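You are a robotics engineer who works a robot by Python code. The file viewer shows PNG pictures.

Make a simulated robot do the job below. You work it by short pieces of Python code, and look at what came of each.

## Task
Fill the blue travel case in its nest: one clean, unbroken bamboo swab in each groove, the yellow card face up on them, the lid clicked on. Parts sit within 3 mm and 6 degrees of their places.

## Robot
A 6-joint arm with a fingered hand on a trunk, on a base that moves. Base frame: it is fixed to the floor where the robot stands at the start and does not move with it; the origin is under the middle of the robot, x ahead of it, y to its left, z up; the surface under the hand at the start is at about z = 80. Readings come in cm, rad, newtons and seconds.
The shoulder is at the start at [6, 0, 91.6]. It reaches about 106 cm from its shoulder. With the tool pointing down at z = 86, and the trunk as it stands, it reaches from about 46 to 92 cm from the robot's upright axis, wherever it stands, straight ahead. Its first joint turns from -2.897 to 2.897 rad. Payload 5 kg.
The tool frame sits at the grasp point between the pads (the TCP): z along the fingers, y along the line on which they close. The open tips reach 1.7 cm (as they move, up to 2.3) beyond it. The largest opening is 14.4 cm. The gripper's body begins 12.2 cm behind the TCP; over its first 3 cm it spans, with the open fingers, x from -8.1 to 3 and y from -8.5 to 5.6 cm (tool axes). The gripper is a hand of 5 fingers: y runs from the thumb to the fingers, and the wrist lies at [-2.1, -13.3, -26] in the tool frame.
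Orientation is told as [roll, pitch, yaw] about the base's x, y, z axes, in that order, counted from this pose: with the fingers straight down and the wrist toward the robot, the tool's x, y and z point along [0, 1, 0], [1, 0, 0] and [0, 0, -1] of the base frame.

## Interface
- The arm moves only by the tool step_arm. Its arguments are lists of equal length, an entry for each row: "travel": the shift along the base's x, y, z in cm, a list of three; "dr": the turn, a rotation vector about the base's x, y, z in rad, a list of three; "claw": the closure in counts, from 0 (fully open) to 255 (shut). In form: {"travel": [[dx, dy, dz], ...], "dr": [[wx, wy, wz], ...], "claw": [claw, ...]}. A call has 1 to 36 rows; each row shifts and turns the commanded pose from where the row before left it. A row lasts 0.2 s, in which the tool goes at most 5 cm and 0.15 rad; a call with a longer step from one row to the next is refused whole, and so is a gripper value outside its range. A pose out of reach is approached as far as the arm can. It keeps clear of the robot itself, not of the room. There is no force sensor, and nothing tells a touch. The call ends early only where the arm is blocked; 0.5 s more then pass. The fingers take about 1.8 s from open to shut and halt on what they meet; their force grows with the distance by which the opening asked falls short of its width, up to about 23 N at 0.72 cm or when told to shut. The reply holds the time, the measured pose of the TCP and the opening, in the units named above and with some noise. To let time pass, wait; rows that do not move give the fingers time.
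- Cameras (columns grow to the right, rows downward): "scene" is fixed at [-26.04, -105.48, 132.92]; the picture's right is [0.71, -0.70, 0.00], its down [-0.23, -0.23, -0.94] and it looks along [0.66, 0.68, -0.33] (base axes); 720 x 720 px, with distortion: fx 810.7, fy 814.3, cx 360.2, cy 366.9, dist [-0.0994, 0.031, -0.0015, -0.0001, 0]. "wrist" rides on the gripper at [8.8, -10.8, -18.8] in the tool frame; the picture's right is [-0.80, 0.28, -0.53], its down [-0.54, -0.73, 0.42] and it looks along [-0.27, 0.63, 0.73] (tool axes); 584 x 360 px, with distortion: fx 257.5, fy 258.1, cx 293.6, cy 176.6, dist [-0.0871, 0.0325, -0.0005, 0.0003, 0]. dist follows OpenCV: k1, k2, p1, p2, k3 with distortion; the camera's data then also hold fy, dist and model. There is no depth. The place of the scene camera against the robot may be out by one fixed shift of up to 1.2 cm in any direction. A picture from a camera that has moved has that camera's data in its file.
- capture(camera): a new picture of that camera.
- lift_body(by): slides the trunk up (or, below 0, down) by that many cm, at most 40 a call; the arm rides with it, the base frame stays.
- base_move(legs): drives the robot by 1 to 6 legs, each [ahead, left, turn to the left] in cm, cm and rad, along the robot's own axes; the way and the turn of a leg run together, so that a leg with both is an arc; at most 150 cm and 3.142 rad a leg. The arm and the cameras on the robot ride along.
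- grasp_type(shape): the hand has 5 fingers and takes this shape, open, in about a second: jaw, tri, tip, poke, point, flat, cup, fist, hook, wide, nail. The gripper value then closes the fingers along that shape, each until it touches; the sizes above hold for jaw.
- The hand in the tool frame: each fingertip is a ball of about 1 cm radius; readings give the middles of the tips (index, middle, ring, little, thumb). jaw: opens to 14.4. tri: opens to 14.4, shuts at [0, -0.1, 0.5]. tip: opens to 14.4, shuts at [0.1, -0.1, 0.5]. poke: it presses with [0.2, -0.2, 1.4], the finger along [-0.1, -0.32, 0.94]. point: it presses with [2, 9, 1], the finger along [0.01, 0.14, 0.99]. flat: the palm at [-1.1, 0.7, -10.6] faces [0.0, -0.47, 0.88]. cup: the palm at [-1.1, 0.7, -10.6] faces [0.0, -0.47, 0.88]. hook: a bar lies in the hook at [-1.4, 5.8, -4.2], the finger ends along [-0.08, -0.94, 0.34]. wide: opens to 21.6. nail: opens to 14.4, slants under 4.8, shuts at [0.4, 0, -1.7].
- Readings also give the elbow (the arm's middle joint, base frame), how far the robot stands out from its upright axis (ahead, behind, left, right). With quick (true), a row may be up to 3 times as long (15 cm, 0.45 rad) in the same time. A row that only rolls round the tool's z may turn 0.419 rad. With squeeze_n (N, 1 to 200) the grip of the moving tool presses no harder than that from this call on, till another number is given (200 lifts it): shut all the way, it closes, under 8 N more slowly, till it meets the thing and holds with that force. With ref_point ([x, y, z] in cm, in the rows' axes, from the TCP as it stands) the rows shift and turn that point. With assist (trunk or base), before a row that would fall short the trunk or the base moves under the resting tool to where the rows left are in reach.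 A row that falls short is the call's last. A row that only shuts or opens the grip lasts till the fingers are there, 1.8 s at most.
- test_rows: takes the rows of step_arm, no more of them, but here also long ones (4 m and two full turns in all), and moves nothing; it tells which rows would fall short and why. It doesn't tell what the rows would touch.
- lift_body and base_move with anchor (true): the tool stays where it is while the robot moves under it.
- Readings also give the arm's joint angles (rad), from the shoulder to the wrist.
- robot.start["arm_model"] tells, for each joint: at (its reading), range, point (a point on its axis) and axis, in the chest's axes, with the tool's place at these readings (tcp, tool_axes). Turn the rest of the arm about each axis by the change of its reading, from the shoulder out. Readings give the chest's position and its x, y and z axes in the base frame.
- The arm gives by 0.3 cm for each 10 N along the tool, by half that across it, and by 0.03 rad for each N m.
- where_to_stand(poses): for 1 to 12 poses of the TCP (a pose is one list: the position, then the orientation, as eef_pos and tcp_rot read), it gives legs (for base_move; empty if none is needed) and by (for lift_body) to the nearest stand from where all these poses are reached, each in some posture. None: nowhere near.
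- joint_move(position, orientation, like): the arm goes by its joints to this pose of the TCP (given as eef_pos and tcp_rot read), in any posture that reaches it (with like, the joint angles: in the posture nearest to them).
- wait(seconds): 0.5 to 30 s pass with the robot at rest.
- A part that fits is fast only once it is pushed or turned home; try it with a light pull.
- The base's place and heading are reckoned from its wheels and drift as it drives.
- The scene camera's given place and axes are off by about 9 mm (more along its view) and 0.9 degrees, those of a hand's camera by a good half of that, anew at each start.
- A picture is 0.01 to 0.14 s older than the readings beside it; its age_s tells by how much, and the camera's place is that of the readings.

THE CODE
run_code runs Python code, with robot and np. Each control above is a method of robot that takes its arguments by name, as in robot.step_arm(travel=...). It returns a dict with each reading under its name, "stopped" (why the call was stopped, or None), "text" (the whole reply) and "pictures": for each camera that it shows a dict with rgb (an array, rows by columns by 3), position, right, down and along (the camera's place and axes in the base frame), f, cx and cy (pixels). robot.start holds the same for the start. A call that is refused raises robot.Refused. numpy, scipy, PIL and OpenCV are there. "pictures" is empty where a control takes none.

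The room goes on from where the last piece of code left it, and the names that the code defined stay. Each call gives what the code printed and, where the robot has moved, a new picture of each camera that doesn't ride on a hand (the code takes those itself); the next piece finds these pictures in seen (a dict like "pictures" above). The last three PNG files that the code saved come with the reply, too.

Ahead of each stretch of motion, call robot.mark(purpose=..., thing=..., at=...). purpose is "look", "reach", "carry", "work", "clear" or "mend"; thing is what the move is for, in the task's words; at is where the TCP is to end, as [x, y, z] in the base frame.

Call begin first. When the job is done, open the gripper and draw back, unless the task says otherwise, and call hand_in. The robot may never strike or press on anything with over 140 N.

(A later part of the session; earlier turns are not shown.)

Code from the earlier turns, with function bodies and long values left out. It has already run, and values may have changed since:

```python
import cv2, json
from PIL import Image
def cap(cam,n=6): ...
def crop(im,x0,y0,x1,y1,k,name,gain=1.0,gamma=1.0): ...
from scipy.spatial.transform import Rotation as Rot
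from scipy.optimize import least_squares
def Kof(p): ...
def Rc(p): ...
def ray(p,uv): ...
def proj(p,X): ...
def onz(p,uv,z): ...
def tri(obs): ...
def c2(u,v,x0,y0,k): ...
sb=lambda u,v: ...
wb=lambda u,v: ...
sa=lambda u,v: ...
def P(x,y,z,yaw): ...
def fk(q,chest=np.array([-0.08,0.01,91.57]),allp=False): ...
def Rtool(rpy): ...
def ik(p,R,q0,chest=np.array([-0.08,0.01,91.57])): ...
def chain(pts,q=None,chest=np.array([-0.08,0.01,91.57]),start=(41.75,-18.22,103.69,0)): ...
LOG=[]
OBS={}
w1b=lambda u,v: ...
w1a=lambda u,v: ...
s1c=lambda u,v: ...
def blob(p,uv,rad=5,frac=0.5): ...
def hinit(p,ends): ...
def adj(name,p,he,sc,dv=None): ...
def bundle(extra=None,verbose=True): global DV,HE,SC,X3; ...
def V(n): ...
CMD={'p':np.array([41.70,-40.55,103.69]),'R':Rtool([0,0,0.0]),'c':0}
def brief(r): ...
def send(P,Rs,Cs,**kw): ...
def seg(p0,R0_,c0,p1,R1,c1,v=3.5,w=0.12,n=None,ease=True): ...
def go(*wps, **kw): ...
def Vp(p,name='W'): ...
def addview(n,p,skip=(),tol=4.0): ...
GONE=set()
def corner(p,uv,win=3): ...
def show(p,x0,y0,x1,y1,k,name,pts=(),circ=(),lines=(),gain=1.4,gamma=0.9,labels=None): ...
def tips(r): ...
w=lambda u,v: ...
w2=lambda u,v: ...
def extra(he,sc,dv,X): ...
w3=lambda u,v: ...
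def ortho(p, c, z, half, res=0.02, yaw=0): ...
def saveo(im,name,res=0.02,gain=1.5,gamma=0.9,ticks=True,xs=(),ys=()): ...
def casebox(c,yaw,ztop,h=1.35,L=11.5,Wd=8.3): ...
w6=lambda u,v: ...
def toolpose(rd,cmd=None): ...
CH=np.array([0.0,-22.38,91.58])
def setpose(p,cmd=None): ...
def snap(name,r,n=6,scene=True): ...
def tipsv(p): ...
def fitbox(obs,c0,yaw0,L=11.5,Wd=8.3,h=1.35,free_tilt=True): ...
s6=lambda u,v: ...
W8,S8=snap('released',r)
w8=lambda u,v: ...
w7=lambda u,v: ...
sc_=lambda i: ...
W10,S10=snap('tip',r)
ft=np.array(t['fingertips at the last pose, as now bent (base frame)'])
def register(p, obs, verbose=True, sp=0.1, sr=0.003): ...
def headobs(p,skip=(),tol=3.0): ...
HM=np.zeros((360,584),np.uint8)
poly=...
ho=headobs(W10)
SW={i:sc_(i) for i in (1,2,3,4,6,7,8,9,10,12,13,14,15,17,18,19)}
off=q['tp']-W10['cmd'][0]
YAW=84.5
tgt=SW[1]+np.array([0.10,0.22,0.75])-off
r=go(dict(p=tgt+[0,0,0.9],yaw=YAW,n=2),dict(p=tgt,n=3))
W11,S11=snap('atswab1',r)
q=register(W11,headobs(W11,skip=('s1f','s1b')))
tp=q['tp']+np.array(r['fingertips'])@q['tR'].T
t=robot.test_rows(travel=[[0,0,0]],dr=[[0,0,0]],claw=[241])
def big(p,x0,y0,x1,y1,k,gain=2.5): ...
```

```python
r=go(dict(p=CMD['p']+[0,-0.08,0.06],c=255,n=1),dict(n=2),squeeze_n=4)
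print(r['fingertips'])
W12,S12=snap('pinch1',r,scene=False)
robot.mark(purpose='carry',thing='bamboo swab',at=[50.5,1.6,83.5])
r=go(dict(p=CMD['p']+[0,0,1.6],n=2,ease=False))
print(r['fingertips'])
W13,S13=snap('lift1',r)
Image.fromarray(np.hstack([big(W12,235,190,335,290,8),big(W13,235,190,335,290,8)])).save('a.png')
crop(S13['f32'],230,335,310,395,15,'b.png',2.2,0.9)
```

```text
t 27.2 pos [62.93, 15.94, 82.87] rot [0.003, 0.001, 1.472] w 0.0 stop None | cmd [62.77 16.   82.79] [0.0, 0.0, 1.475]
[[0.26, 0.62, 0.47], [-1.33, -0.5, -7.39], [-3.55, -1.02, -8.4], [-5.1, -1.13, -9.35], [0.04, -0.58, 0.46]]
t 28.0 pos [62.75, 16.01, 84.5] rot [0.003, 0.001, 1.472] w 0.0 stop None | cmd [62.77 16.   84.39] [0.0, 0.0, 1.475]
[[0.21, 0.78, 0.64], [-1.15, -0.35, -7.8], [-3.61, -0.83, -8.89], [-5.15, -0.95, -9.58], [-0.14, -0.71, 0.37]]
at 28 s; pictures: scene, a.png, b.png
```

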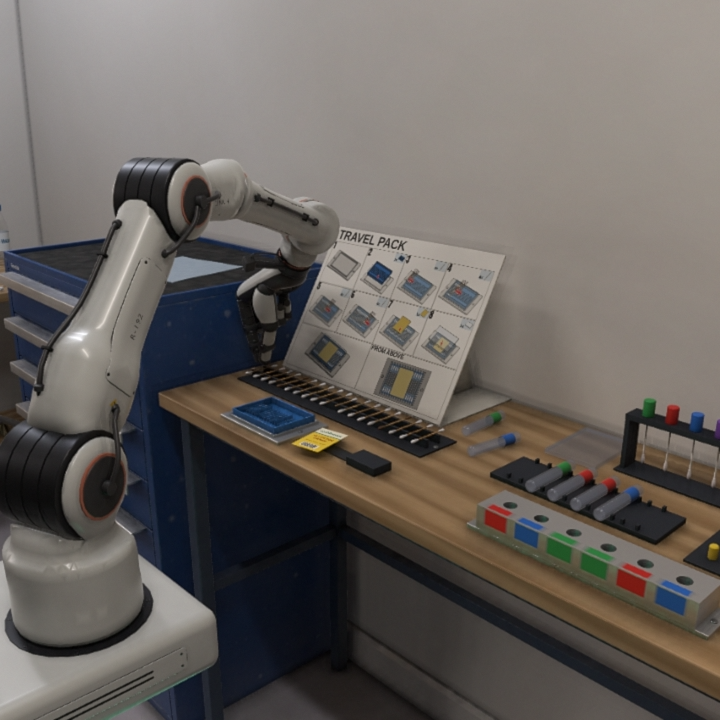

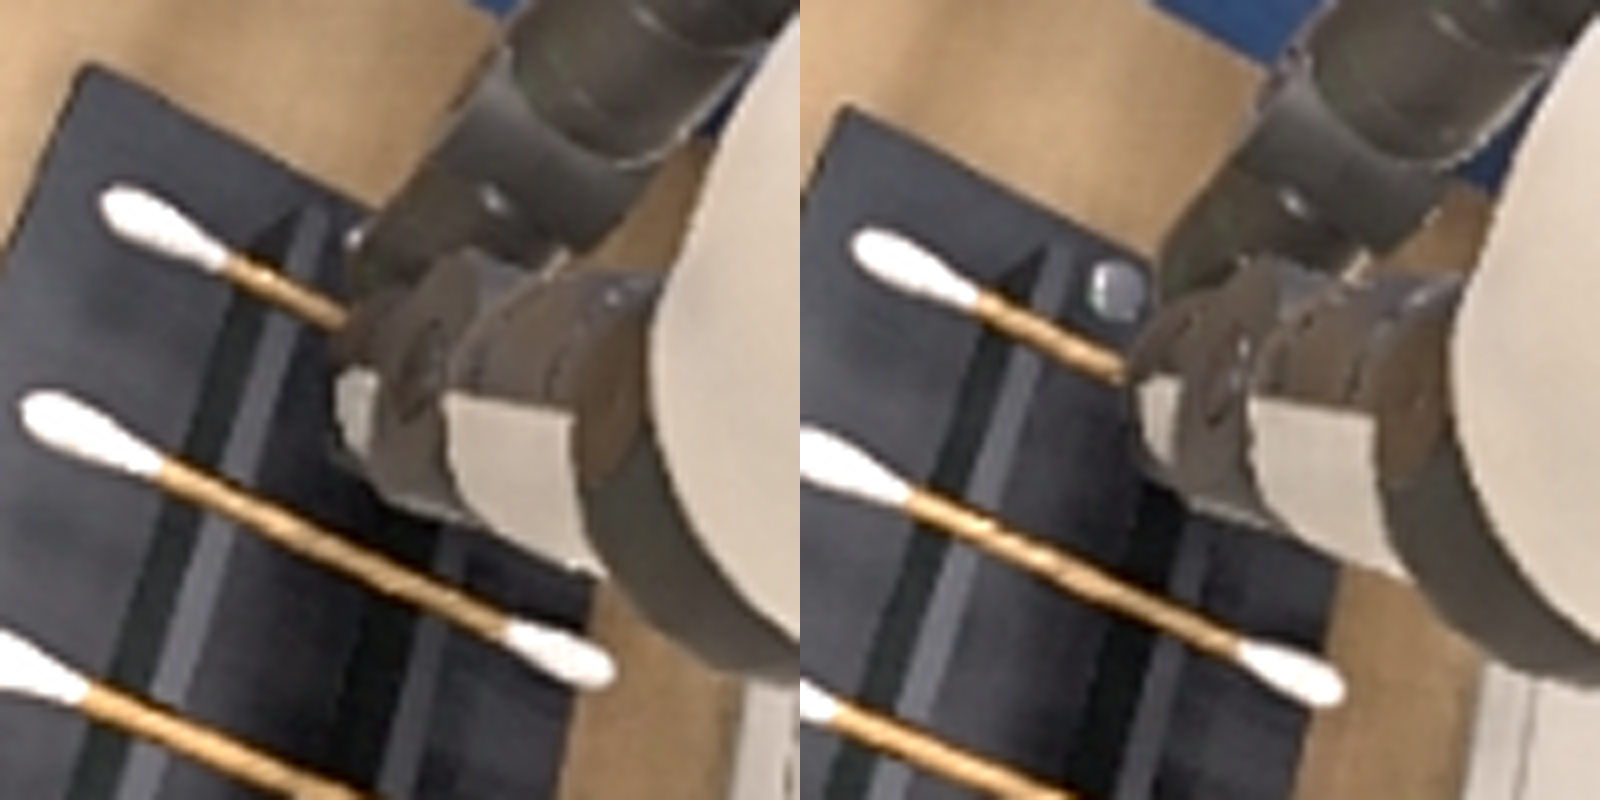

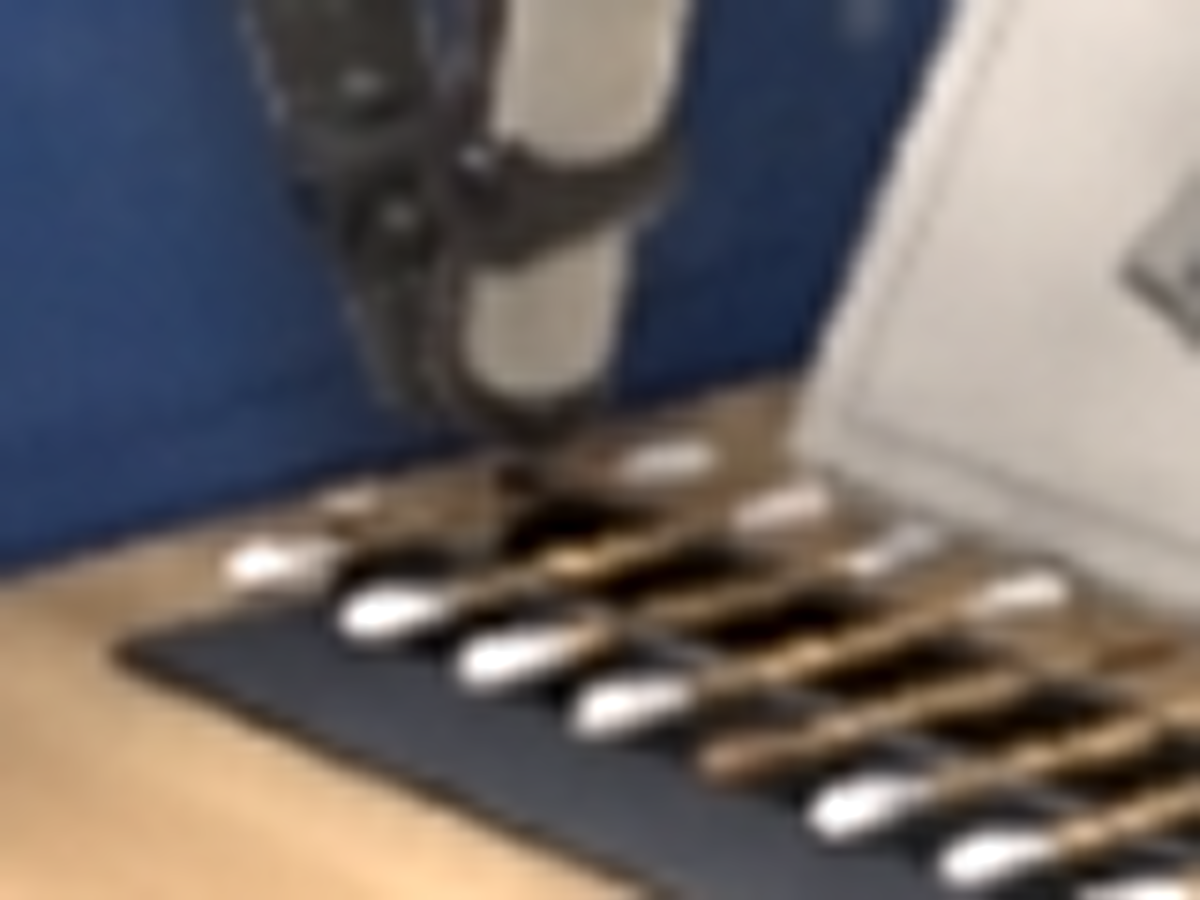

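```python
q=register(W13,headobs(W13,skip=('s1f','s1b')))
saveo(ortho(q,SW[1]+[0,-1.2,0],81.93,(4.5,4),0.01,-1.2),'a.png',res=0.01,gain=2.2,ys=(1.2,-1.2))
for o in headobs(W13,tol=6): print(o[2],onz(q,o[1],81.93)[0]-o[0])
qs=Vp(S13,'S')
for k in('s1f','s1b','s2f','s2b'):
    uv=OBS['S'][k]; print(k,uv,blob(S13,uv,5),blob(S8,uv,5))
q12=register(W12,headobs(W12,skip=('s1f','s1b')))
for o in headobs(W12,tol=6): print(o[2],onz(q12,o[1],81.93)[0]-o[0])
```

```text
reg n 6 tcp [62.76 15.96 84.48] -cmd [-0.01 -0.04  0.09] drot [-0.01 -0.04  0.04] rms 0.17
s1f [ 0.03  0.11 -0.02]
s2b [ 0.    0.01 -0.01]
s2f [-0.02  0.01  0.  ]
s3b [ 0.02 -0.02 -0.02]
s3f [ 0.01  0.01 -0.01]
s4b [-0.02 -0.01 -0.02]
s4f [ 0.02 -0.    0.01]
s1f [248.48 371.94] [246.82 372.05] [248.63 371.73]
s1b [274.44 364.99] None [274.56 364.95]
s2f [255.33 375.21] [255.24 375.25] None
s2b [282.   368.03] None None
reg n 5 tcp [62.81 16.01 82.95] -cmd [0.04 0.   0.16] drot [-0.03 -0.05  0.07] rms 0.14
s1f [-0.06  0.12 -0.02]
s2f [0. 0. 0.]
s3b [ 0.01 -0.01 -0.02]
s3f [ 0.02  0.01 -0.01]
s4b [-0.02 -0.   -0.02]
s4f [0.01 0.   0.01]
at 28 s; pictures: a.png
```

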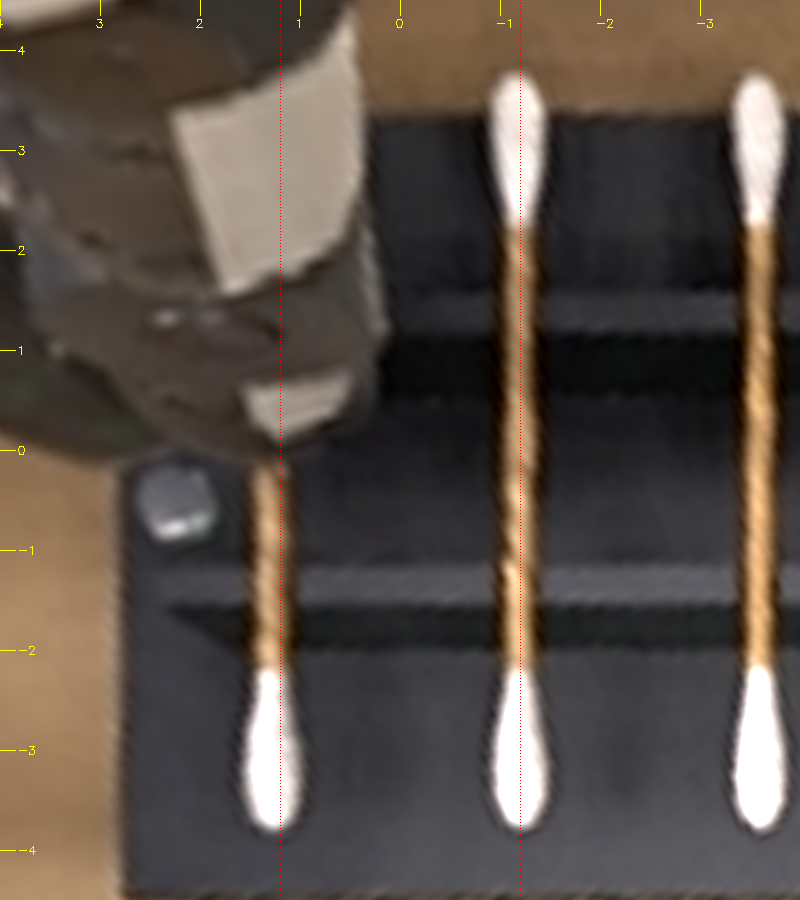

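```python
SW[1]=SW[1]+[0,0.08,0]
robot.mark(purpose='mend',thing='bamboo swab',at=[62.77,16.17,82.5])
r=go(dict(p=[62.77,16.18,83.9],c=241,n=1),dict(n=1),dict(p=[62.77,16.18,82.45],n=4),squeeze_n=200)
print(r['fingertips'])
W14,S14=snap('atswab1b',r)
q=register(W14,headobs(W14,skip=('s1f','s1b')))
tp=q['tp']+np.array(r['fingertips'])@q['tR'].T;print(tp[[0,4]]-SW[1])
for o in headobs(W14,tol=6): print(o[2],onz(q,o[1],81.93)[0]-o[0])
Image.fromarray(np.hstack([big(W10,235,190,335,290,8),big(W14,235,190,335,290,8)])).save('a.png')
show(Vp(S14,'S'),230,335,310,395,15,'b.png',circ=[(tp[0],.9),(tp[4],1.05)],gain=2.2)
```

```text
t 29.7 pos [62.69, 16.14, 82.57] rot [0.003, 0.001, 1.472] w 0.97 stop None | cmd [62.77 16.18 82.45] [0.0, 0.0, 1.475]
[[0.12, 1.37, 0.57], [-1.23, -0.41, -6.66], [-3.51, -1.03, -7.98], [-5.08, -1.16, -8.8], [0.01, -1.47, 0.35]]
reg n 5 tcp [62.68 16.13 82.53] -cmd [-0.09 -0.05  0.08] drot [0.   0.02 0.06] rms 0.52
[[ 0.05  1.55  0.02]
 [-0.11 -1.28  0.24]]
s1f [-0.03  0.17 -0.02]
s2f [-0.01 -0.03  0.  ]
s3b [ 0.15 -0.02 -0.02]
s3f [ 0.01  0.03 -0.01]
s4b [-0.01  0.01 -0.02]
s4f [-0.01  0.01  0.01]
at 30 s; pictures: scene, a.png, b.png
```

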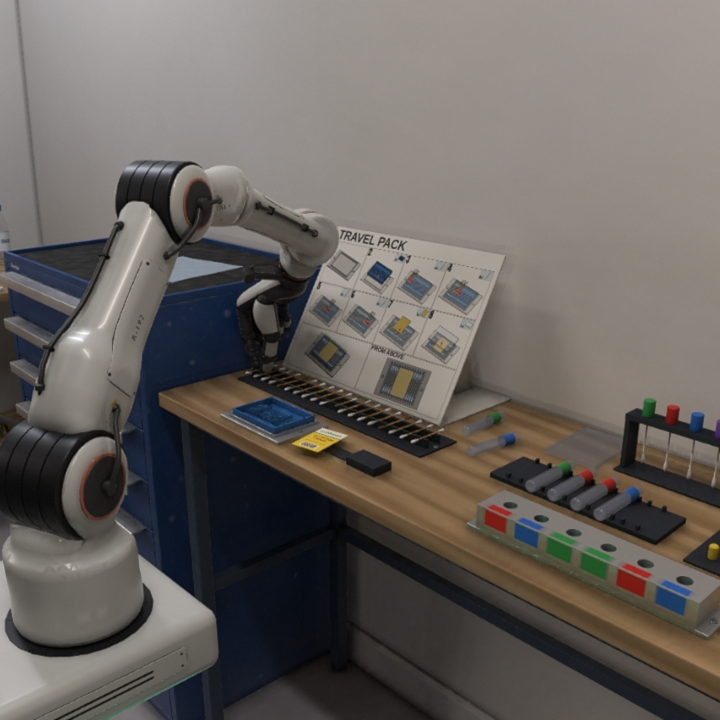

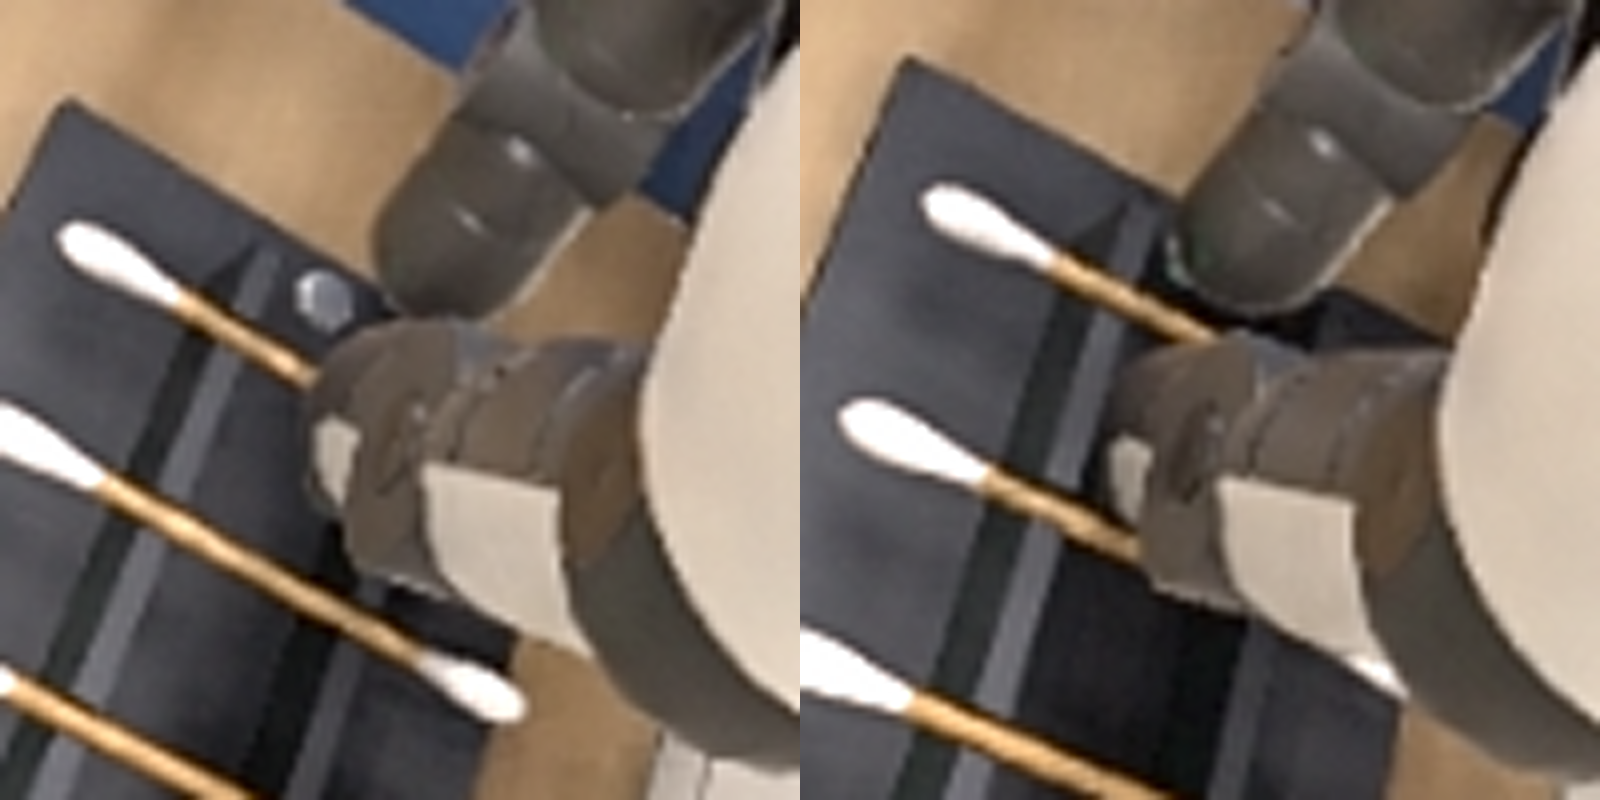

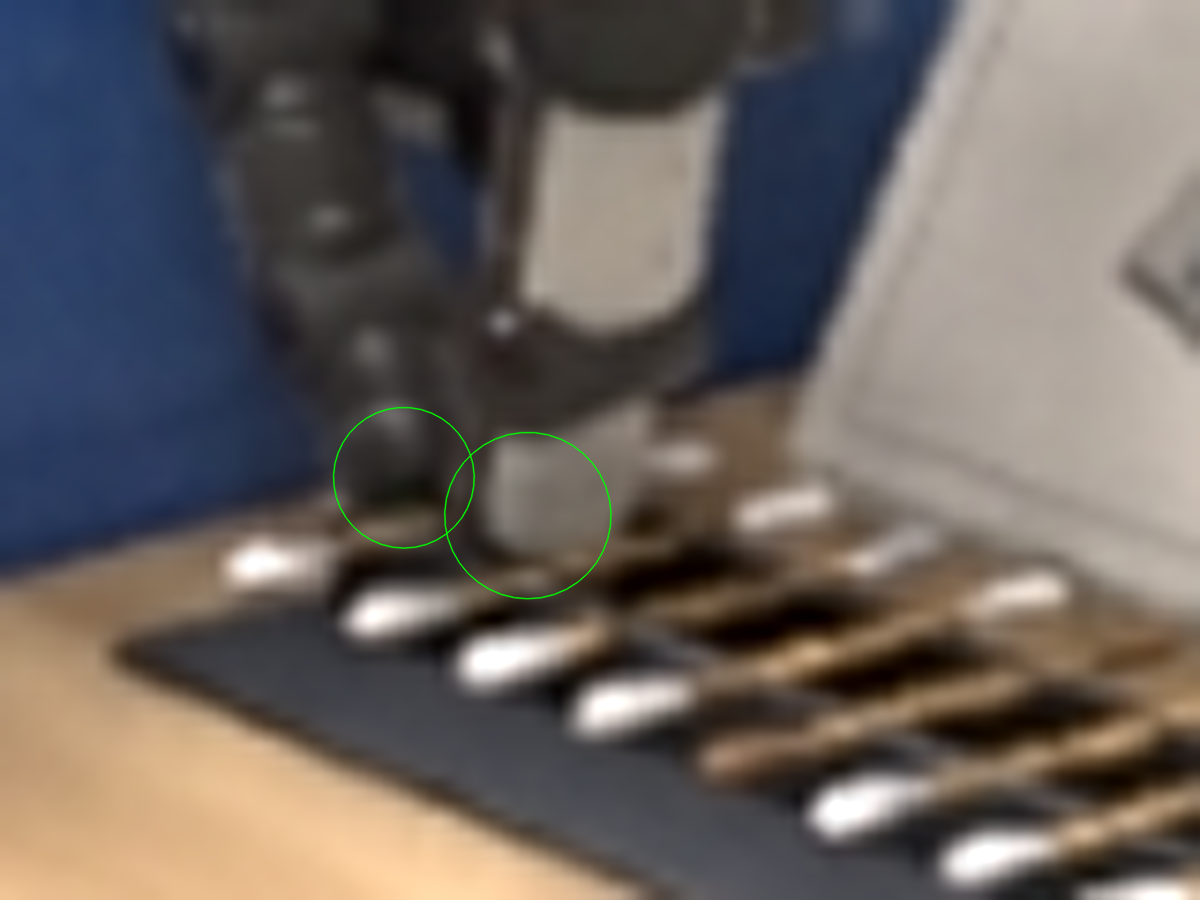

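```python
r=go(dict(p=CMD['p']+[0.03,-0.08,0],c=253,n=1),dict(n=1))
print(r['fingertips'])
W15,_=snap('pinch1b',r,scene=False)
robot.mark(purpose='carry',thing='bamboo swab',at=[50.5,1.6,83.5])
r=go(dict(p=CMD['p']+[0,0,1.6],n=2,ease=False))
print(r['fingertips'])
W16,S16=snap('lift1b',r)
Image.fromarray(np.hstack([big(W15,235,190,335,290,8),big(W16,235,190,335,290,8)])).save('a.png')
crop(S16['f32'],230,335,310,395,15,'b.png',2.2,0.9)
```

```text
t 31.0 pos [62.81, 16.17, 82.66] rot [0.003, 0.001, 1.472] w 0.28 stop None | cmd [62.8  16.1  82.45] [0.0, 0.0, 1.475]
[[0.32, 0.32, 0.37], [-1.18, -0.58, -7.5], [-3.49, -1.0, -8.62], [-5.14, -1.05, -9.41], [-0.09, -0.76, 0.2]]
t 31.9 pos [62.82, 15.87, 84.06] rot [0.003, 0.001, 1.472] w 0.16 stop None | cmd [62.8  16.1  84.05] [0.0, 0.0, 1.475]
[[0.22, 0.62, 0.39], [-1.17, -0.5, -7.3], [-3.53, -0.91, -8.39], [-5.21, -1.02, -9.31], [0.04, -0.77, 0.32]]
at 32 s; pictures: scene, a.png, b.png
```

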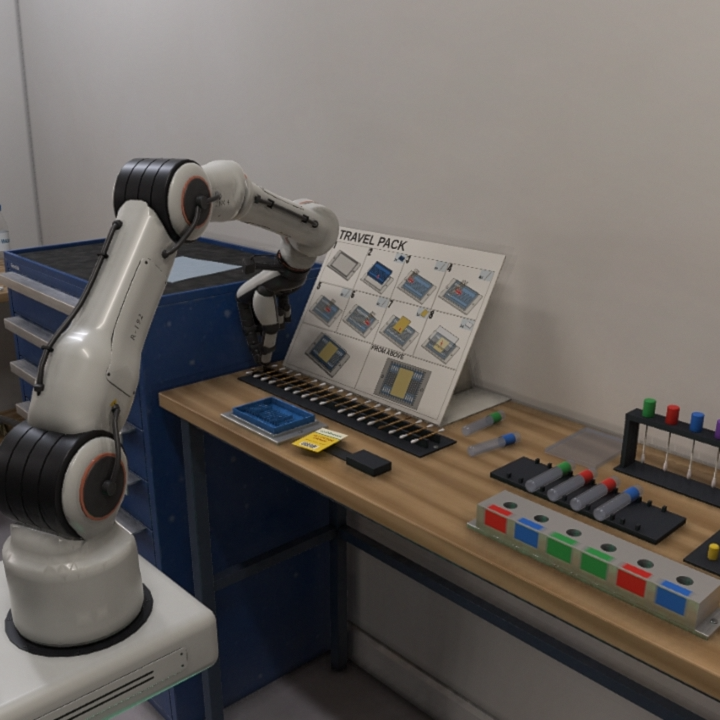

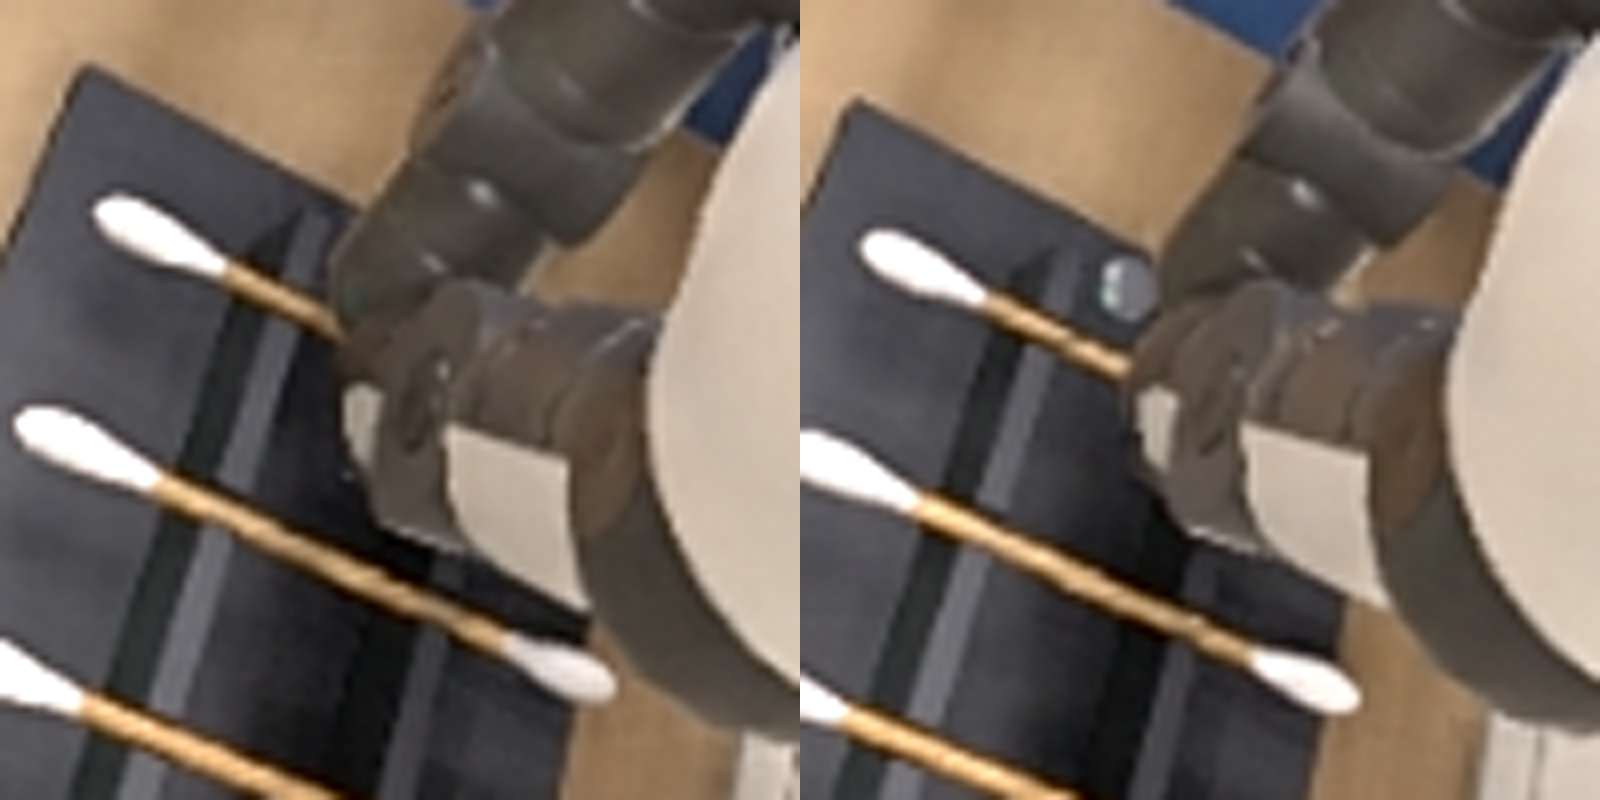

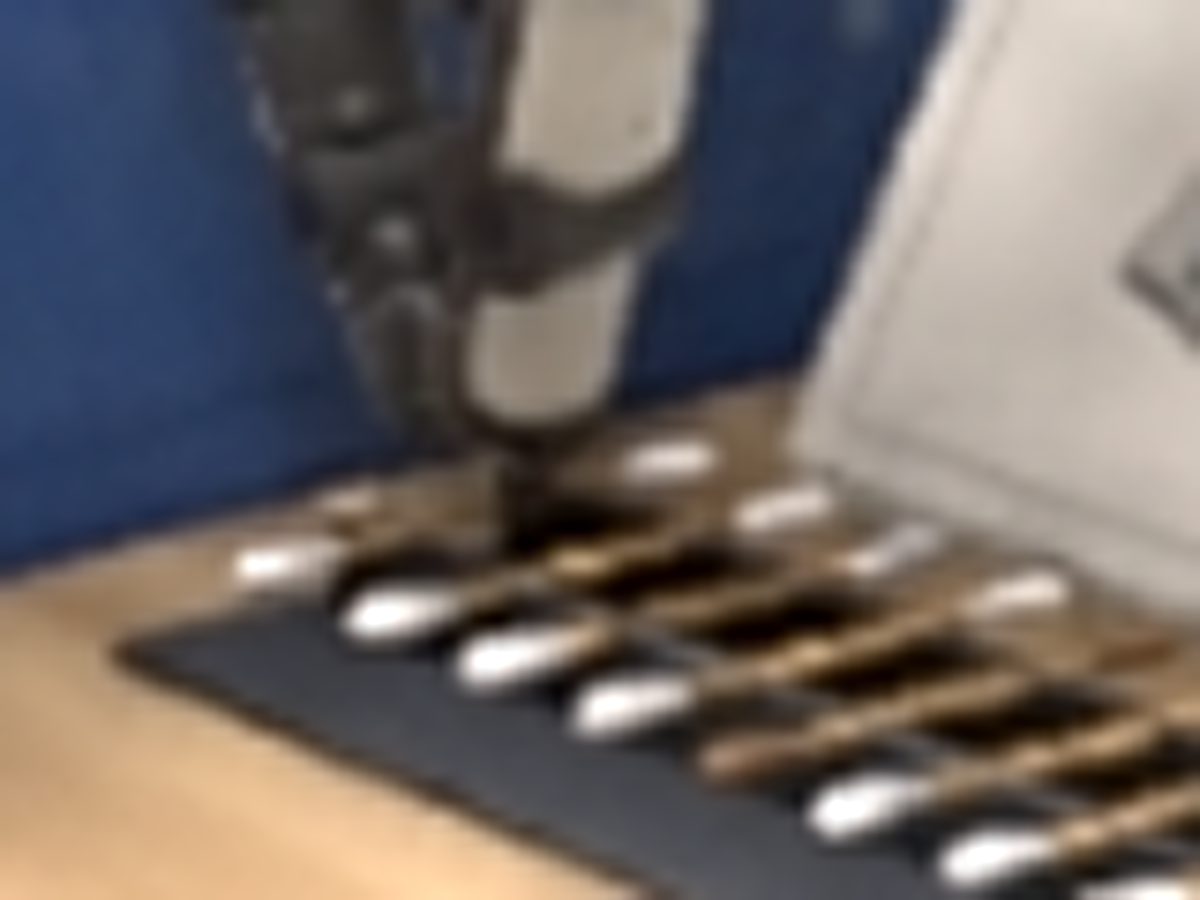

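```python
for nm,p in(('W14',W14),('W15',W15),('W16',W16)):
    print(nm);q=register(p,headobs(p,skip=('s1f','s1b','s2f','s2b')))
    for o in headobs(p,tol=6)[:2]: print(o[2],onz(q,o[1],81.93)[0]-o[0])
def L(r): f=np.array(r['fingertips']);return f[0],f[4],round(f[0,1]-f[4,1],2)
robot.mark(purpose='mend',thing='bamboo swab',at=CMD['p'].round(2).tolist())
r=robot.wait(seconds=0.5);print(L(r),r['width'])
AIR=[cap('wrist',4)]
for c in (241,248):
    r=go(dict(c=c,n=1),dict(n=1));print(c,L(r));AIR.append(cap('wrist',4))
Image.fromarray(np.hstack([big(p,265,195,325,275,8) for p in AIR])).save('a.png')
```

```text
W14
reg n 4 tcp [62.69 16.13 82.5 ] -cmd [-0.08 -0.05  0.05] drot [-0.01 -0.    0.1 ] rms 0.53
s1f [-0.03  0.15 -0.02]
s2f [-0.02 -0.05  0.  ]
W15
reg n 4 tcp [62.87 16.15 82.76] -cmd [0.07 0.05 0.31] drot [-0.04 -0.03  0.06] rms 0.31
s1f [-0.    0.05 -0.02]
s2f [ 0.01 -0.07  0.  ]
W16
reg n 4 tcp [62.76 16.05 84.07] -cmd [-0.04 -0.05  0.02] drot [-0.    0.    0.06] rms 0.42
s1f [-0.01  0.04 -0.02]
s2f [-0.03 -0.07  0.  ]
(array([0.28, 0.43, 0.5 ]), array([ 0.04, -1.02,  0.53]), np.float64(1.45)) 0.0
t 35.0 pos [62.82, 15.88, 84.05] rot [0.004, 0.002, 1.471] w 0.66 stop None | cmd [62.8  16.1  84.05] [0.0, 0.0, 1.475]
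241 (array([0.04, 1.42, 0.64]), array([ 0.04, -1.45,  0.5 ]), np.float64(2.87))
t 35.9 pos [62.83, 15.88, 84.05] rot [0.004, 0.002, 1.471] w 0.63 stop None | cmd [62.8  16.1  84.05] [0.0, 0.0, 1.475]
248 (array([0.23, 0.87, 0.44]), array([ 0.01, -0.79,  0.37]), np.float64(1.66))
at 36 s; pictures: scene, a.png
```

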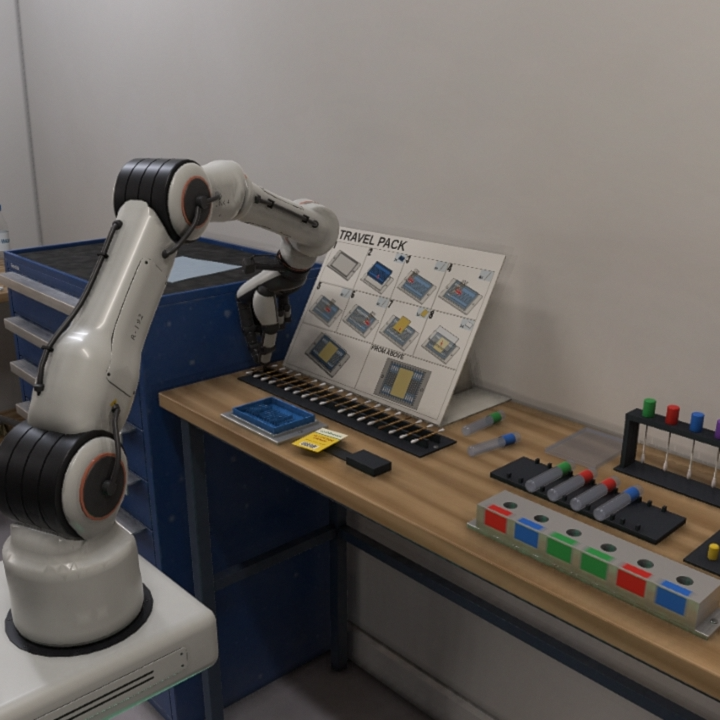

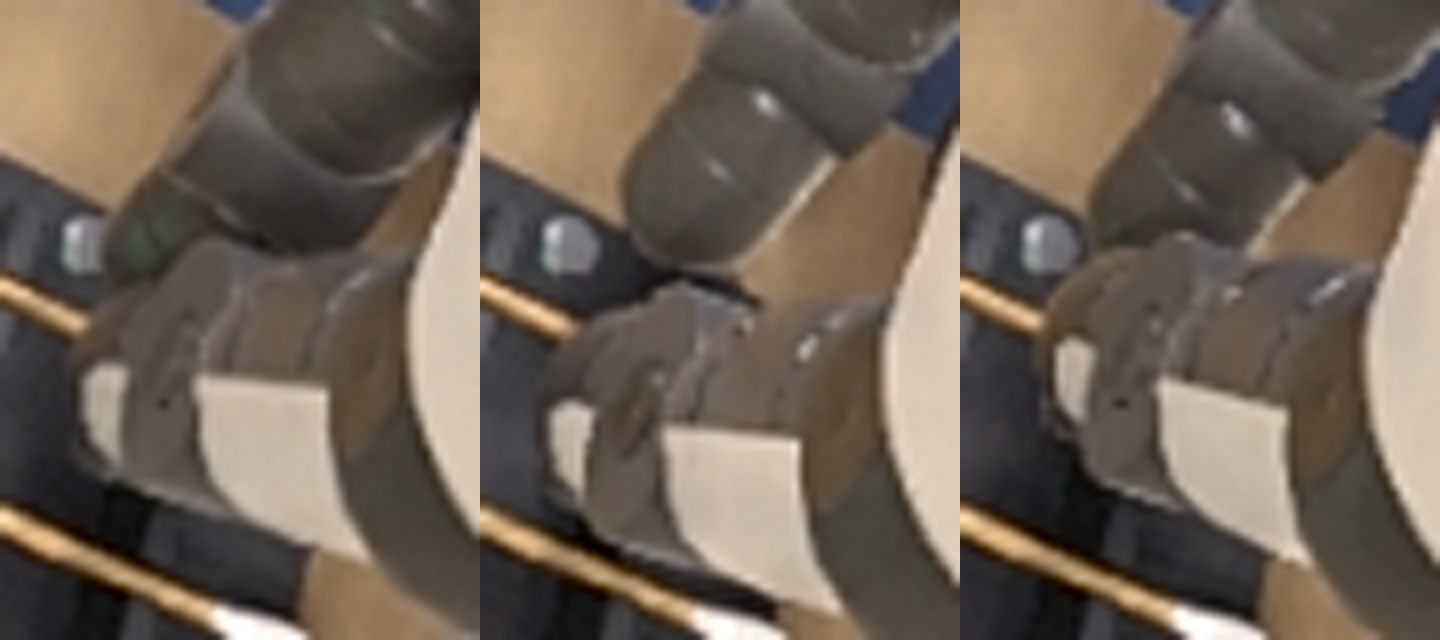

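```python
r=go(dict(c=239,n=1),squeeze_n=1);print(L(r))
AIR=[cap('wrist',1)]
r=go(dict(c=246,n=1));print(L(r));AIR.append(cap('wrist',1))
r=robot.wait(seconds=0.6);print(L(r),r['width'],r['clock']);AIR.append(cap('wrist',2))
Image.fromarray(np.hstack([big(p,265,195,325,275,8) for p in AIR])).save('a.png')
print(r['text'])
```

```text
t 36.6 pos [62.82, 15.88, 84.05] rot [0.003, 0.002, 1.474] w 0.97 stop None | cmd [62.8  16.1  84.05] [0.0, 0.0, 1.475]
(array([0.14, 1.35, 0.56]), array([-0.06, -1.47,  0.49]), np.float64(2.82))
t 37.7 pos [62.82, 15.88, 84.05] rot [0.005, 0.0, 1.47] w 0.66 stop None | cmd [62.8  16.1  84.05] [0.0, 0.0, 1.475]
(array([0.14, 1.19, 0.62]), array([-0.02, -1.37,  0.32]), np.float64(2.56))
(array([0.21, 1.35, 0.67]), array([-0.01, -1.5 ,  0.31]), np.float64(2.85)) 0.74 38.3
clock: 38.3
eef_pos: [62.83, 15.88, 84.05]
tcp_rot: [0.005, 0.0, 1.47]
width: 0.74
shape: tip
fingertips: [[0.21, 1.35, 0.67], [-1.16, -0.49, -6.72], [-3.53, -1.04, -7.93], [-5.15, -1.06, -8.8], [-0.01, -1.5, 0.31]]
joint angles: [-0.408, 0.572, 0.0, 1.312, 0.339, 1.199, -1.684]
elbow: [26.85, -13.72, 119.39]
trunk travel left (down, up): [-32.5, 26.5]
robot x, y, heading: [-0.05, -22.11, -0.001]
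stands out: [71.9, 31.9, 44.4, 31.9]
chest position: [0.05, -22.21, 91.62]
chest axes: [[1.0, -0.0016, -0.0013], [0.0016, 1.0, -0.0013], [0.0013, 0.0013, 1.0]]
at 38 s; pictures: scene, a.png
```

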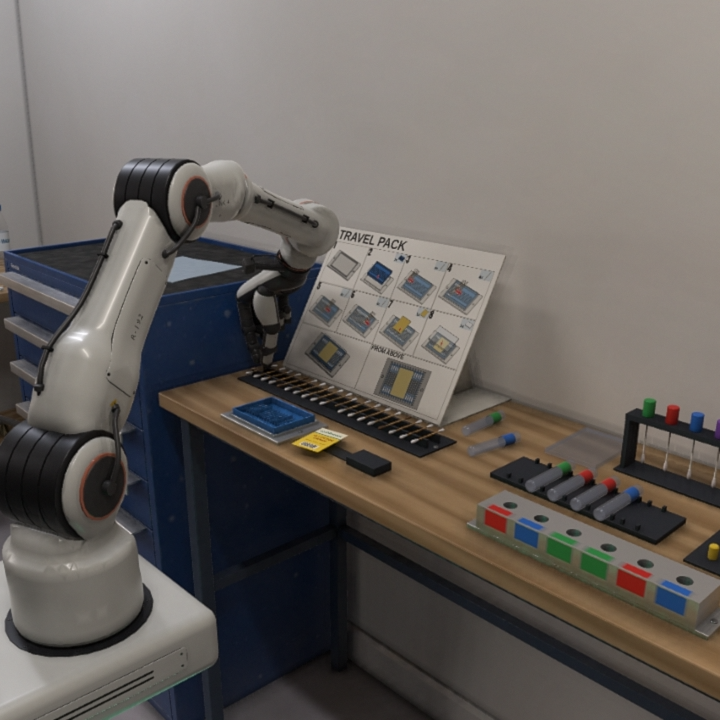

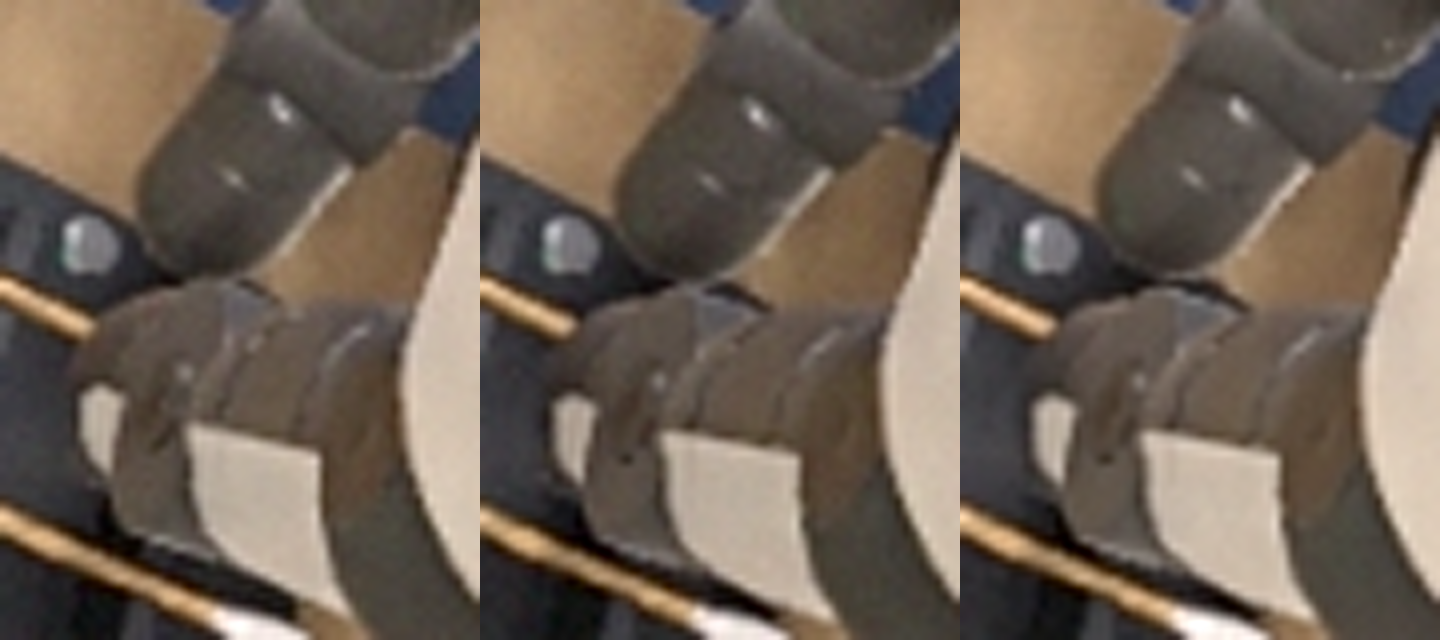

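```python
SW[1]=sc_(1)+[0,0.05,0];SW[2]=sc_(2)+[0,-0.06,0]
robot.mark(purpose='mend',thing='bamboo swab',at=[62.8,16.25,82.12])
r=go(dict(p=[62.8,16.27,83.4],c=240,n=1),dict(p=[62.8,16.27,82.08],n=4),squeeze_n=4)
print(L(r))
W17,S17=snap('atswab1c',r)
q=register(W17,headobs(W17,skip=('s1f','s1b','s2f','s2b','s3b')))
tp=q['tp']+np.array(r['fingertips'])@q['tR'].T;print(tp[[0,4]]-SW[1])
for o in headobs(W17,tol=6): print(o[2],onz(q,o[1],81.93)[0]-o[0])
Image.fromarray(np.hstack([big(W14,235,190,335,290,8),big(W17,235,190,335,290,8)])).save('a.png')
show(Vp(S17,'S'),230,335,310,395,15,'b.png',circ=[(tp[0],.9),(tp[4],1.05)],gain=2.2)
```

```text
t 39.8 pos [62.77, 16.17, 82.37] rot [0.004, -0.002, 1.471] w 0.91 stop None | cmd [62.8  16.27 82.08] [0.0, 0.0, 1.475]
(array([0.21, 1.35, 0.67]), array([-0.06, -1.55,  0.46]), np.float64(2.9))
reg n 3 tcp [62.8  16.3  82.31] -cmd [-0.    0.03  0.23] drot [-0.02 -0.03  0.02] rms 0.14
[[ 0.08  1.75 -0.3 ]
 [ 0.06 -1.16 -0.1 ]]
s1f [-0.02  0.12 -0.02]
s2f [-0.01 -0.06  0.  ]
s3b [ 0.04 -0.05 -0.02]
s3f [ 0.    0.01 -0.01]
s4b [-0.01 -0.01 -0.02]
s4f [ 0.01 -0.    0.01]
at 40 s; pictures: scene, a.png, b.png
```

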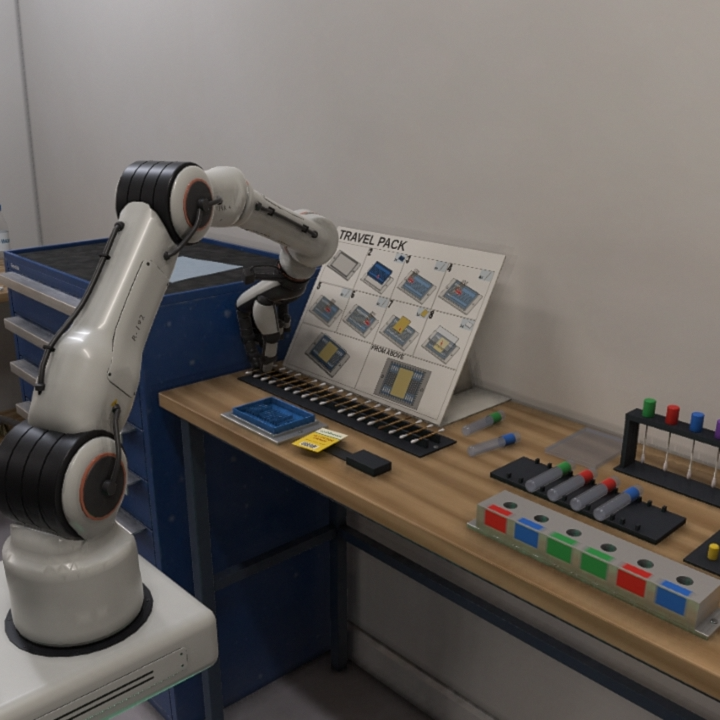

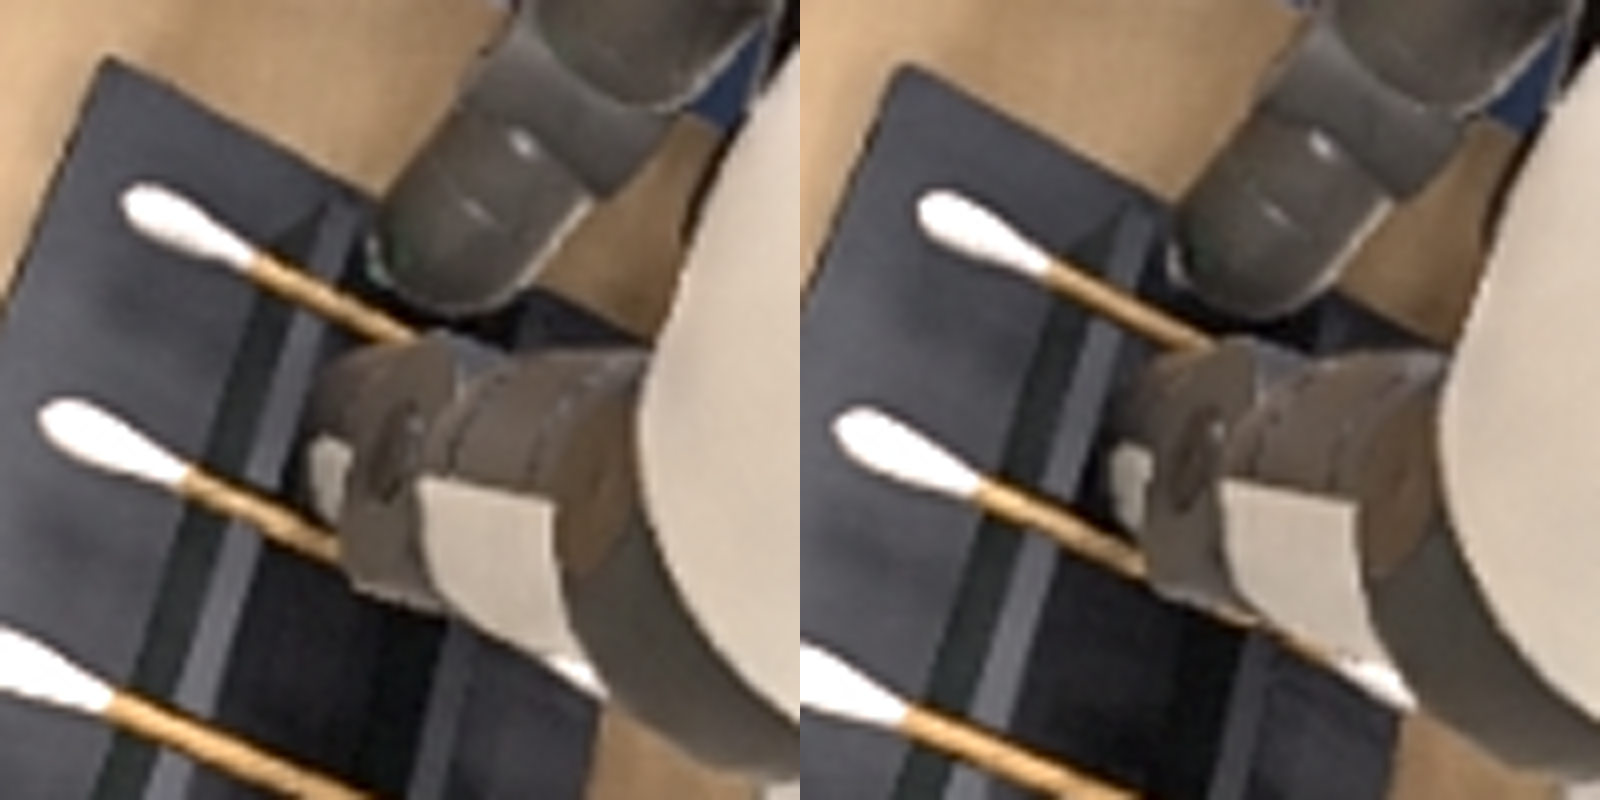

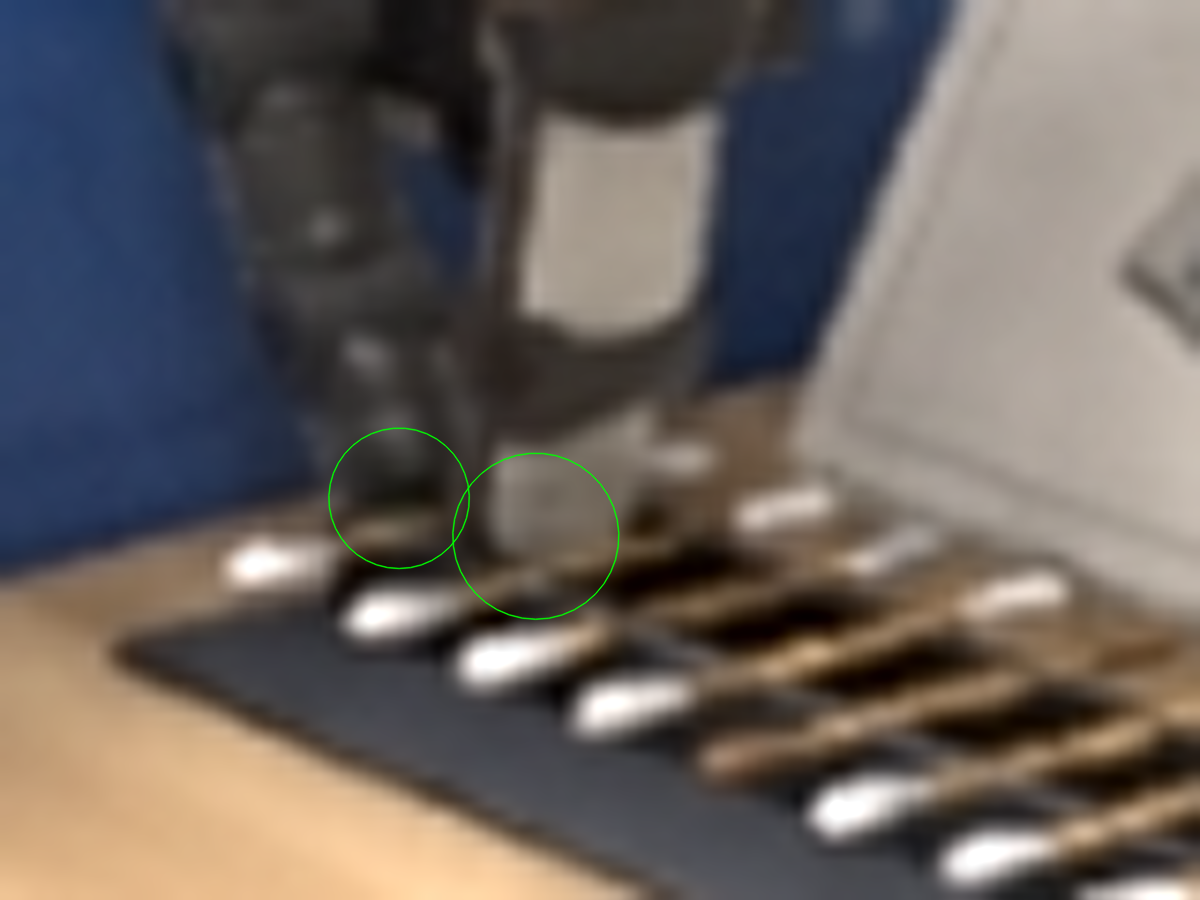

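```python
r=go(dict(p=[62.8,16.12,82.28],c=255,n=1),dict(n=1),squeeze_n=4)
print(L(r))
W18,S18=snap('pinch1c',r)
q=register(W18,headobs(W18,skip=('s1f','s1b','s2f','s2b','s3b')))
r=robot.wait(seconds=0.5);print(L(r),r['width'],r['eef_pos'])
W19,S19=snap('pinch1c2',r)
q=register(W19,headobs(W19,skip=('s1f','s1b','s2f','s2b','s3b')))
Image.fromarray(np.hstack([big(W18,235,190,335,290,8),big(W19,235,190,335,290,8)])).save('a.png')
crop(S19['f32'],230,335,310,395,15,'b.png',2.2,0.9)
```

```text
t 40.7 pos [62.79, 15.99, 82.27] rot [0.003, 0.001, 1.474] w 0.38 stop None | cmd [62.8  16.12 82.28] [0.0, 0.0, 1.475]
(array([0.22, 0.85, 0.54]), array([-0.01, -1.32,  0.38]), np.float64(2.17))
reg n 3 tcp [62.79 16.08 82.34] -cmd [-0.01 -0.04  0.06] drot [-0.01 -0.02  0.02] rms 0.07
(array([0.22, 0.85, 0.54]), array([ 0.01, -1.14,  0.35]), np.float64(1.99)) 0.27 [62.79, 16.01, 82.26]
reg n 3 tcp [62.8  16.07 82.35] -cmd [ 0.   -0.05  0.07] drot [-0.03 -0.03  0.03] rms 0.14
at 41 s; pictures: scene, a.png, b.png
```

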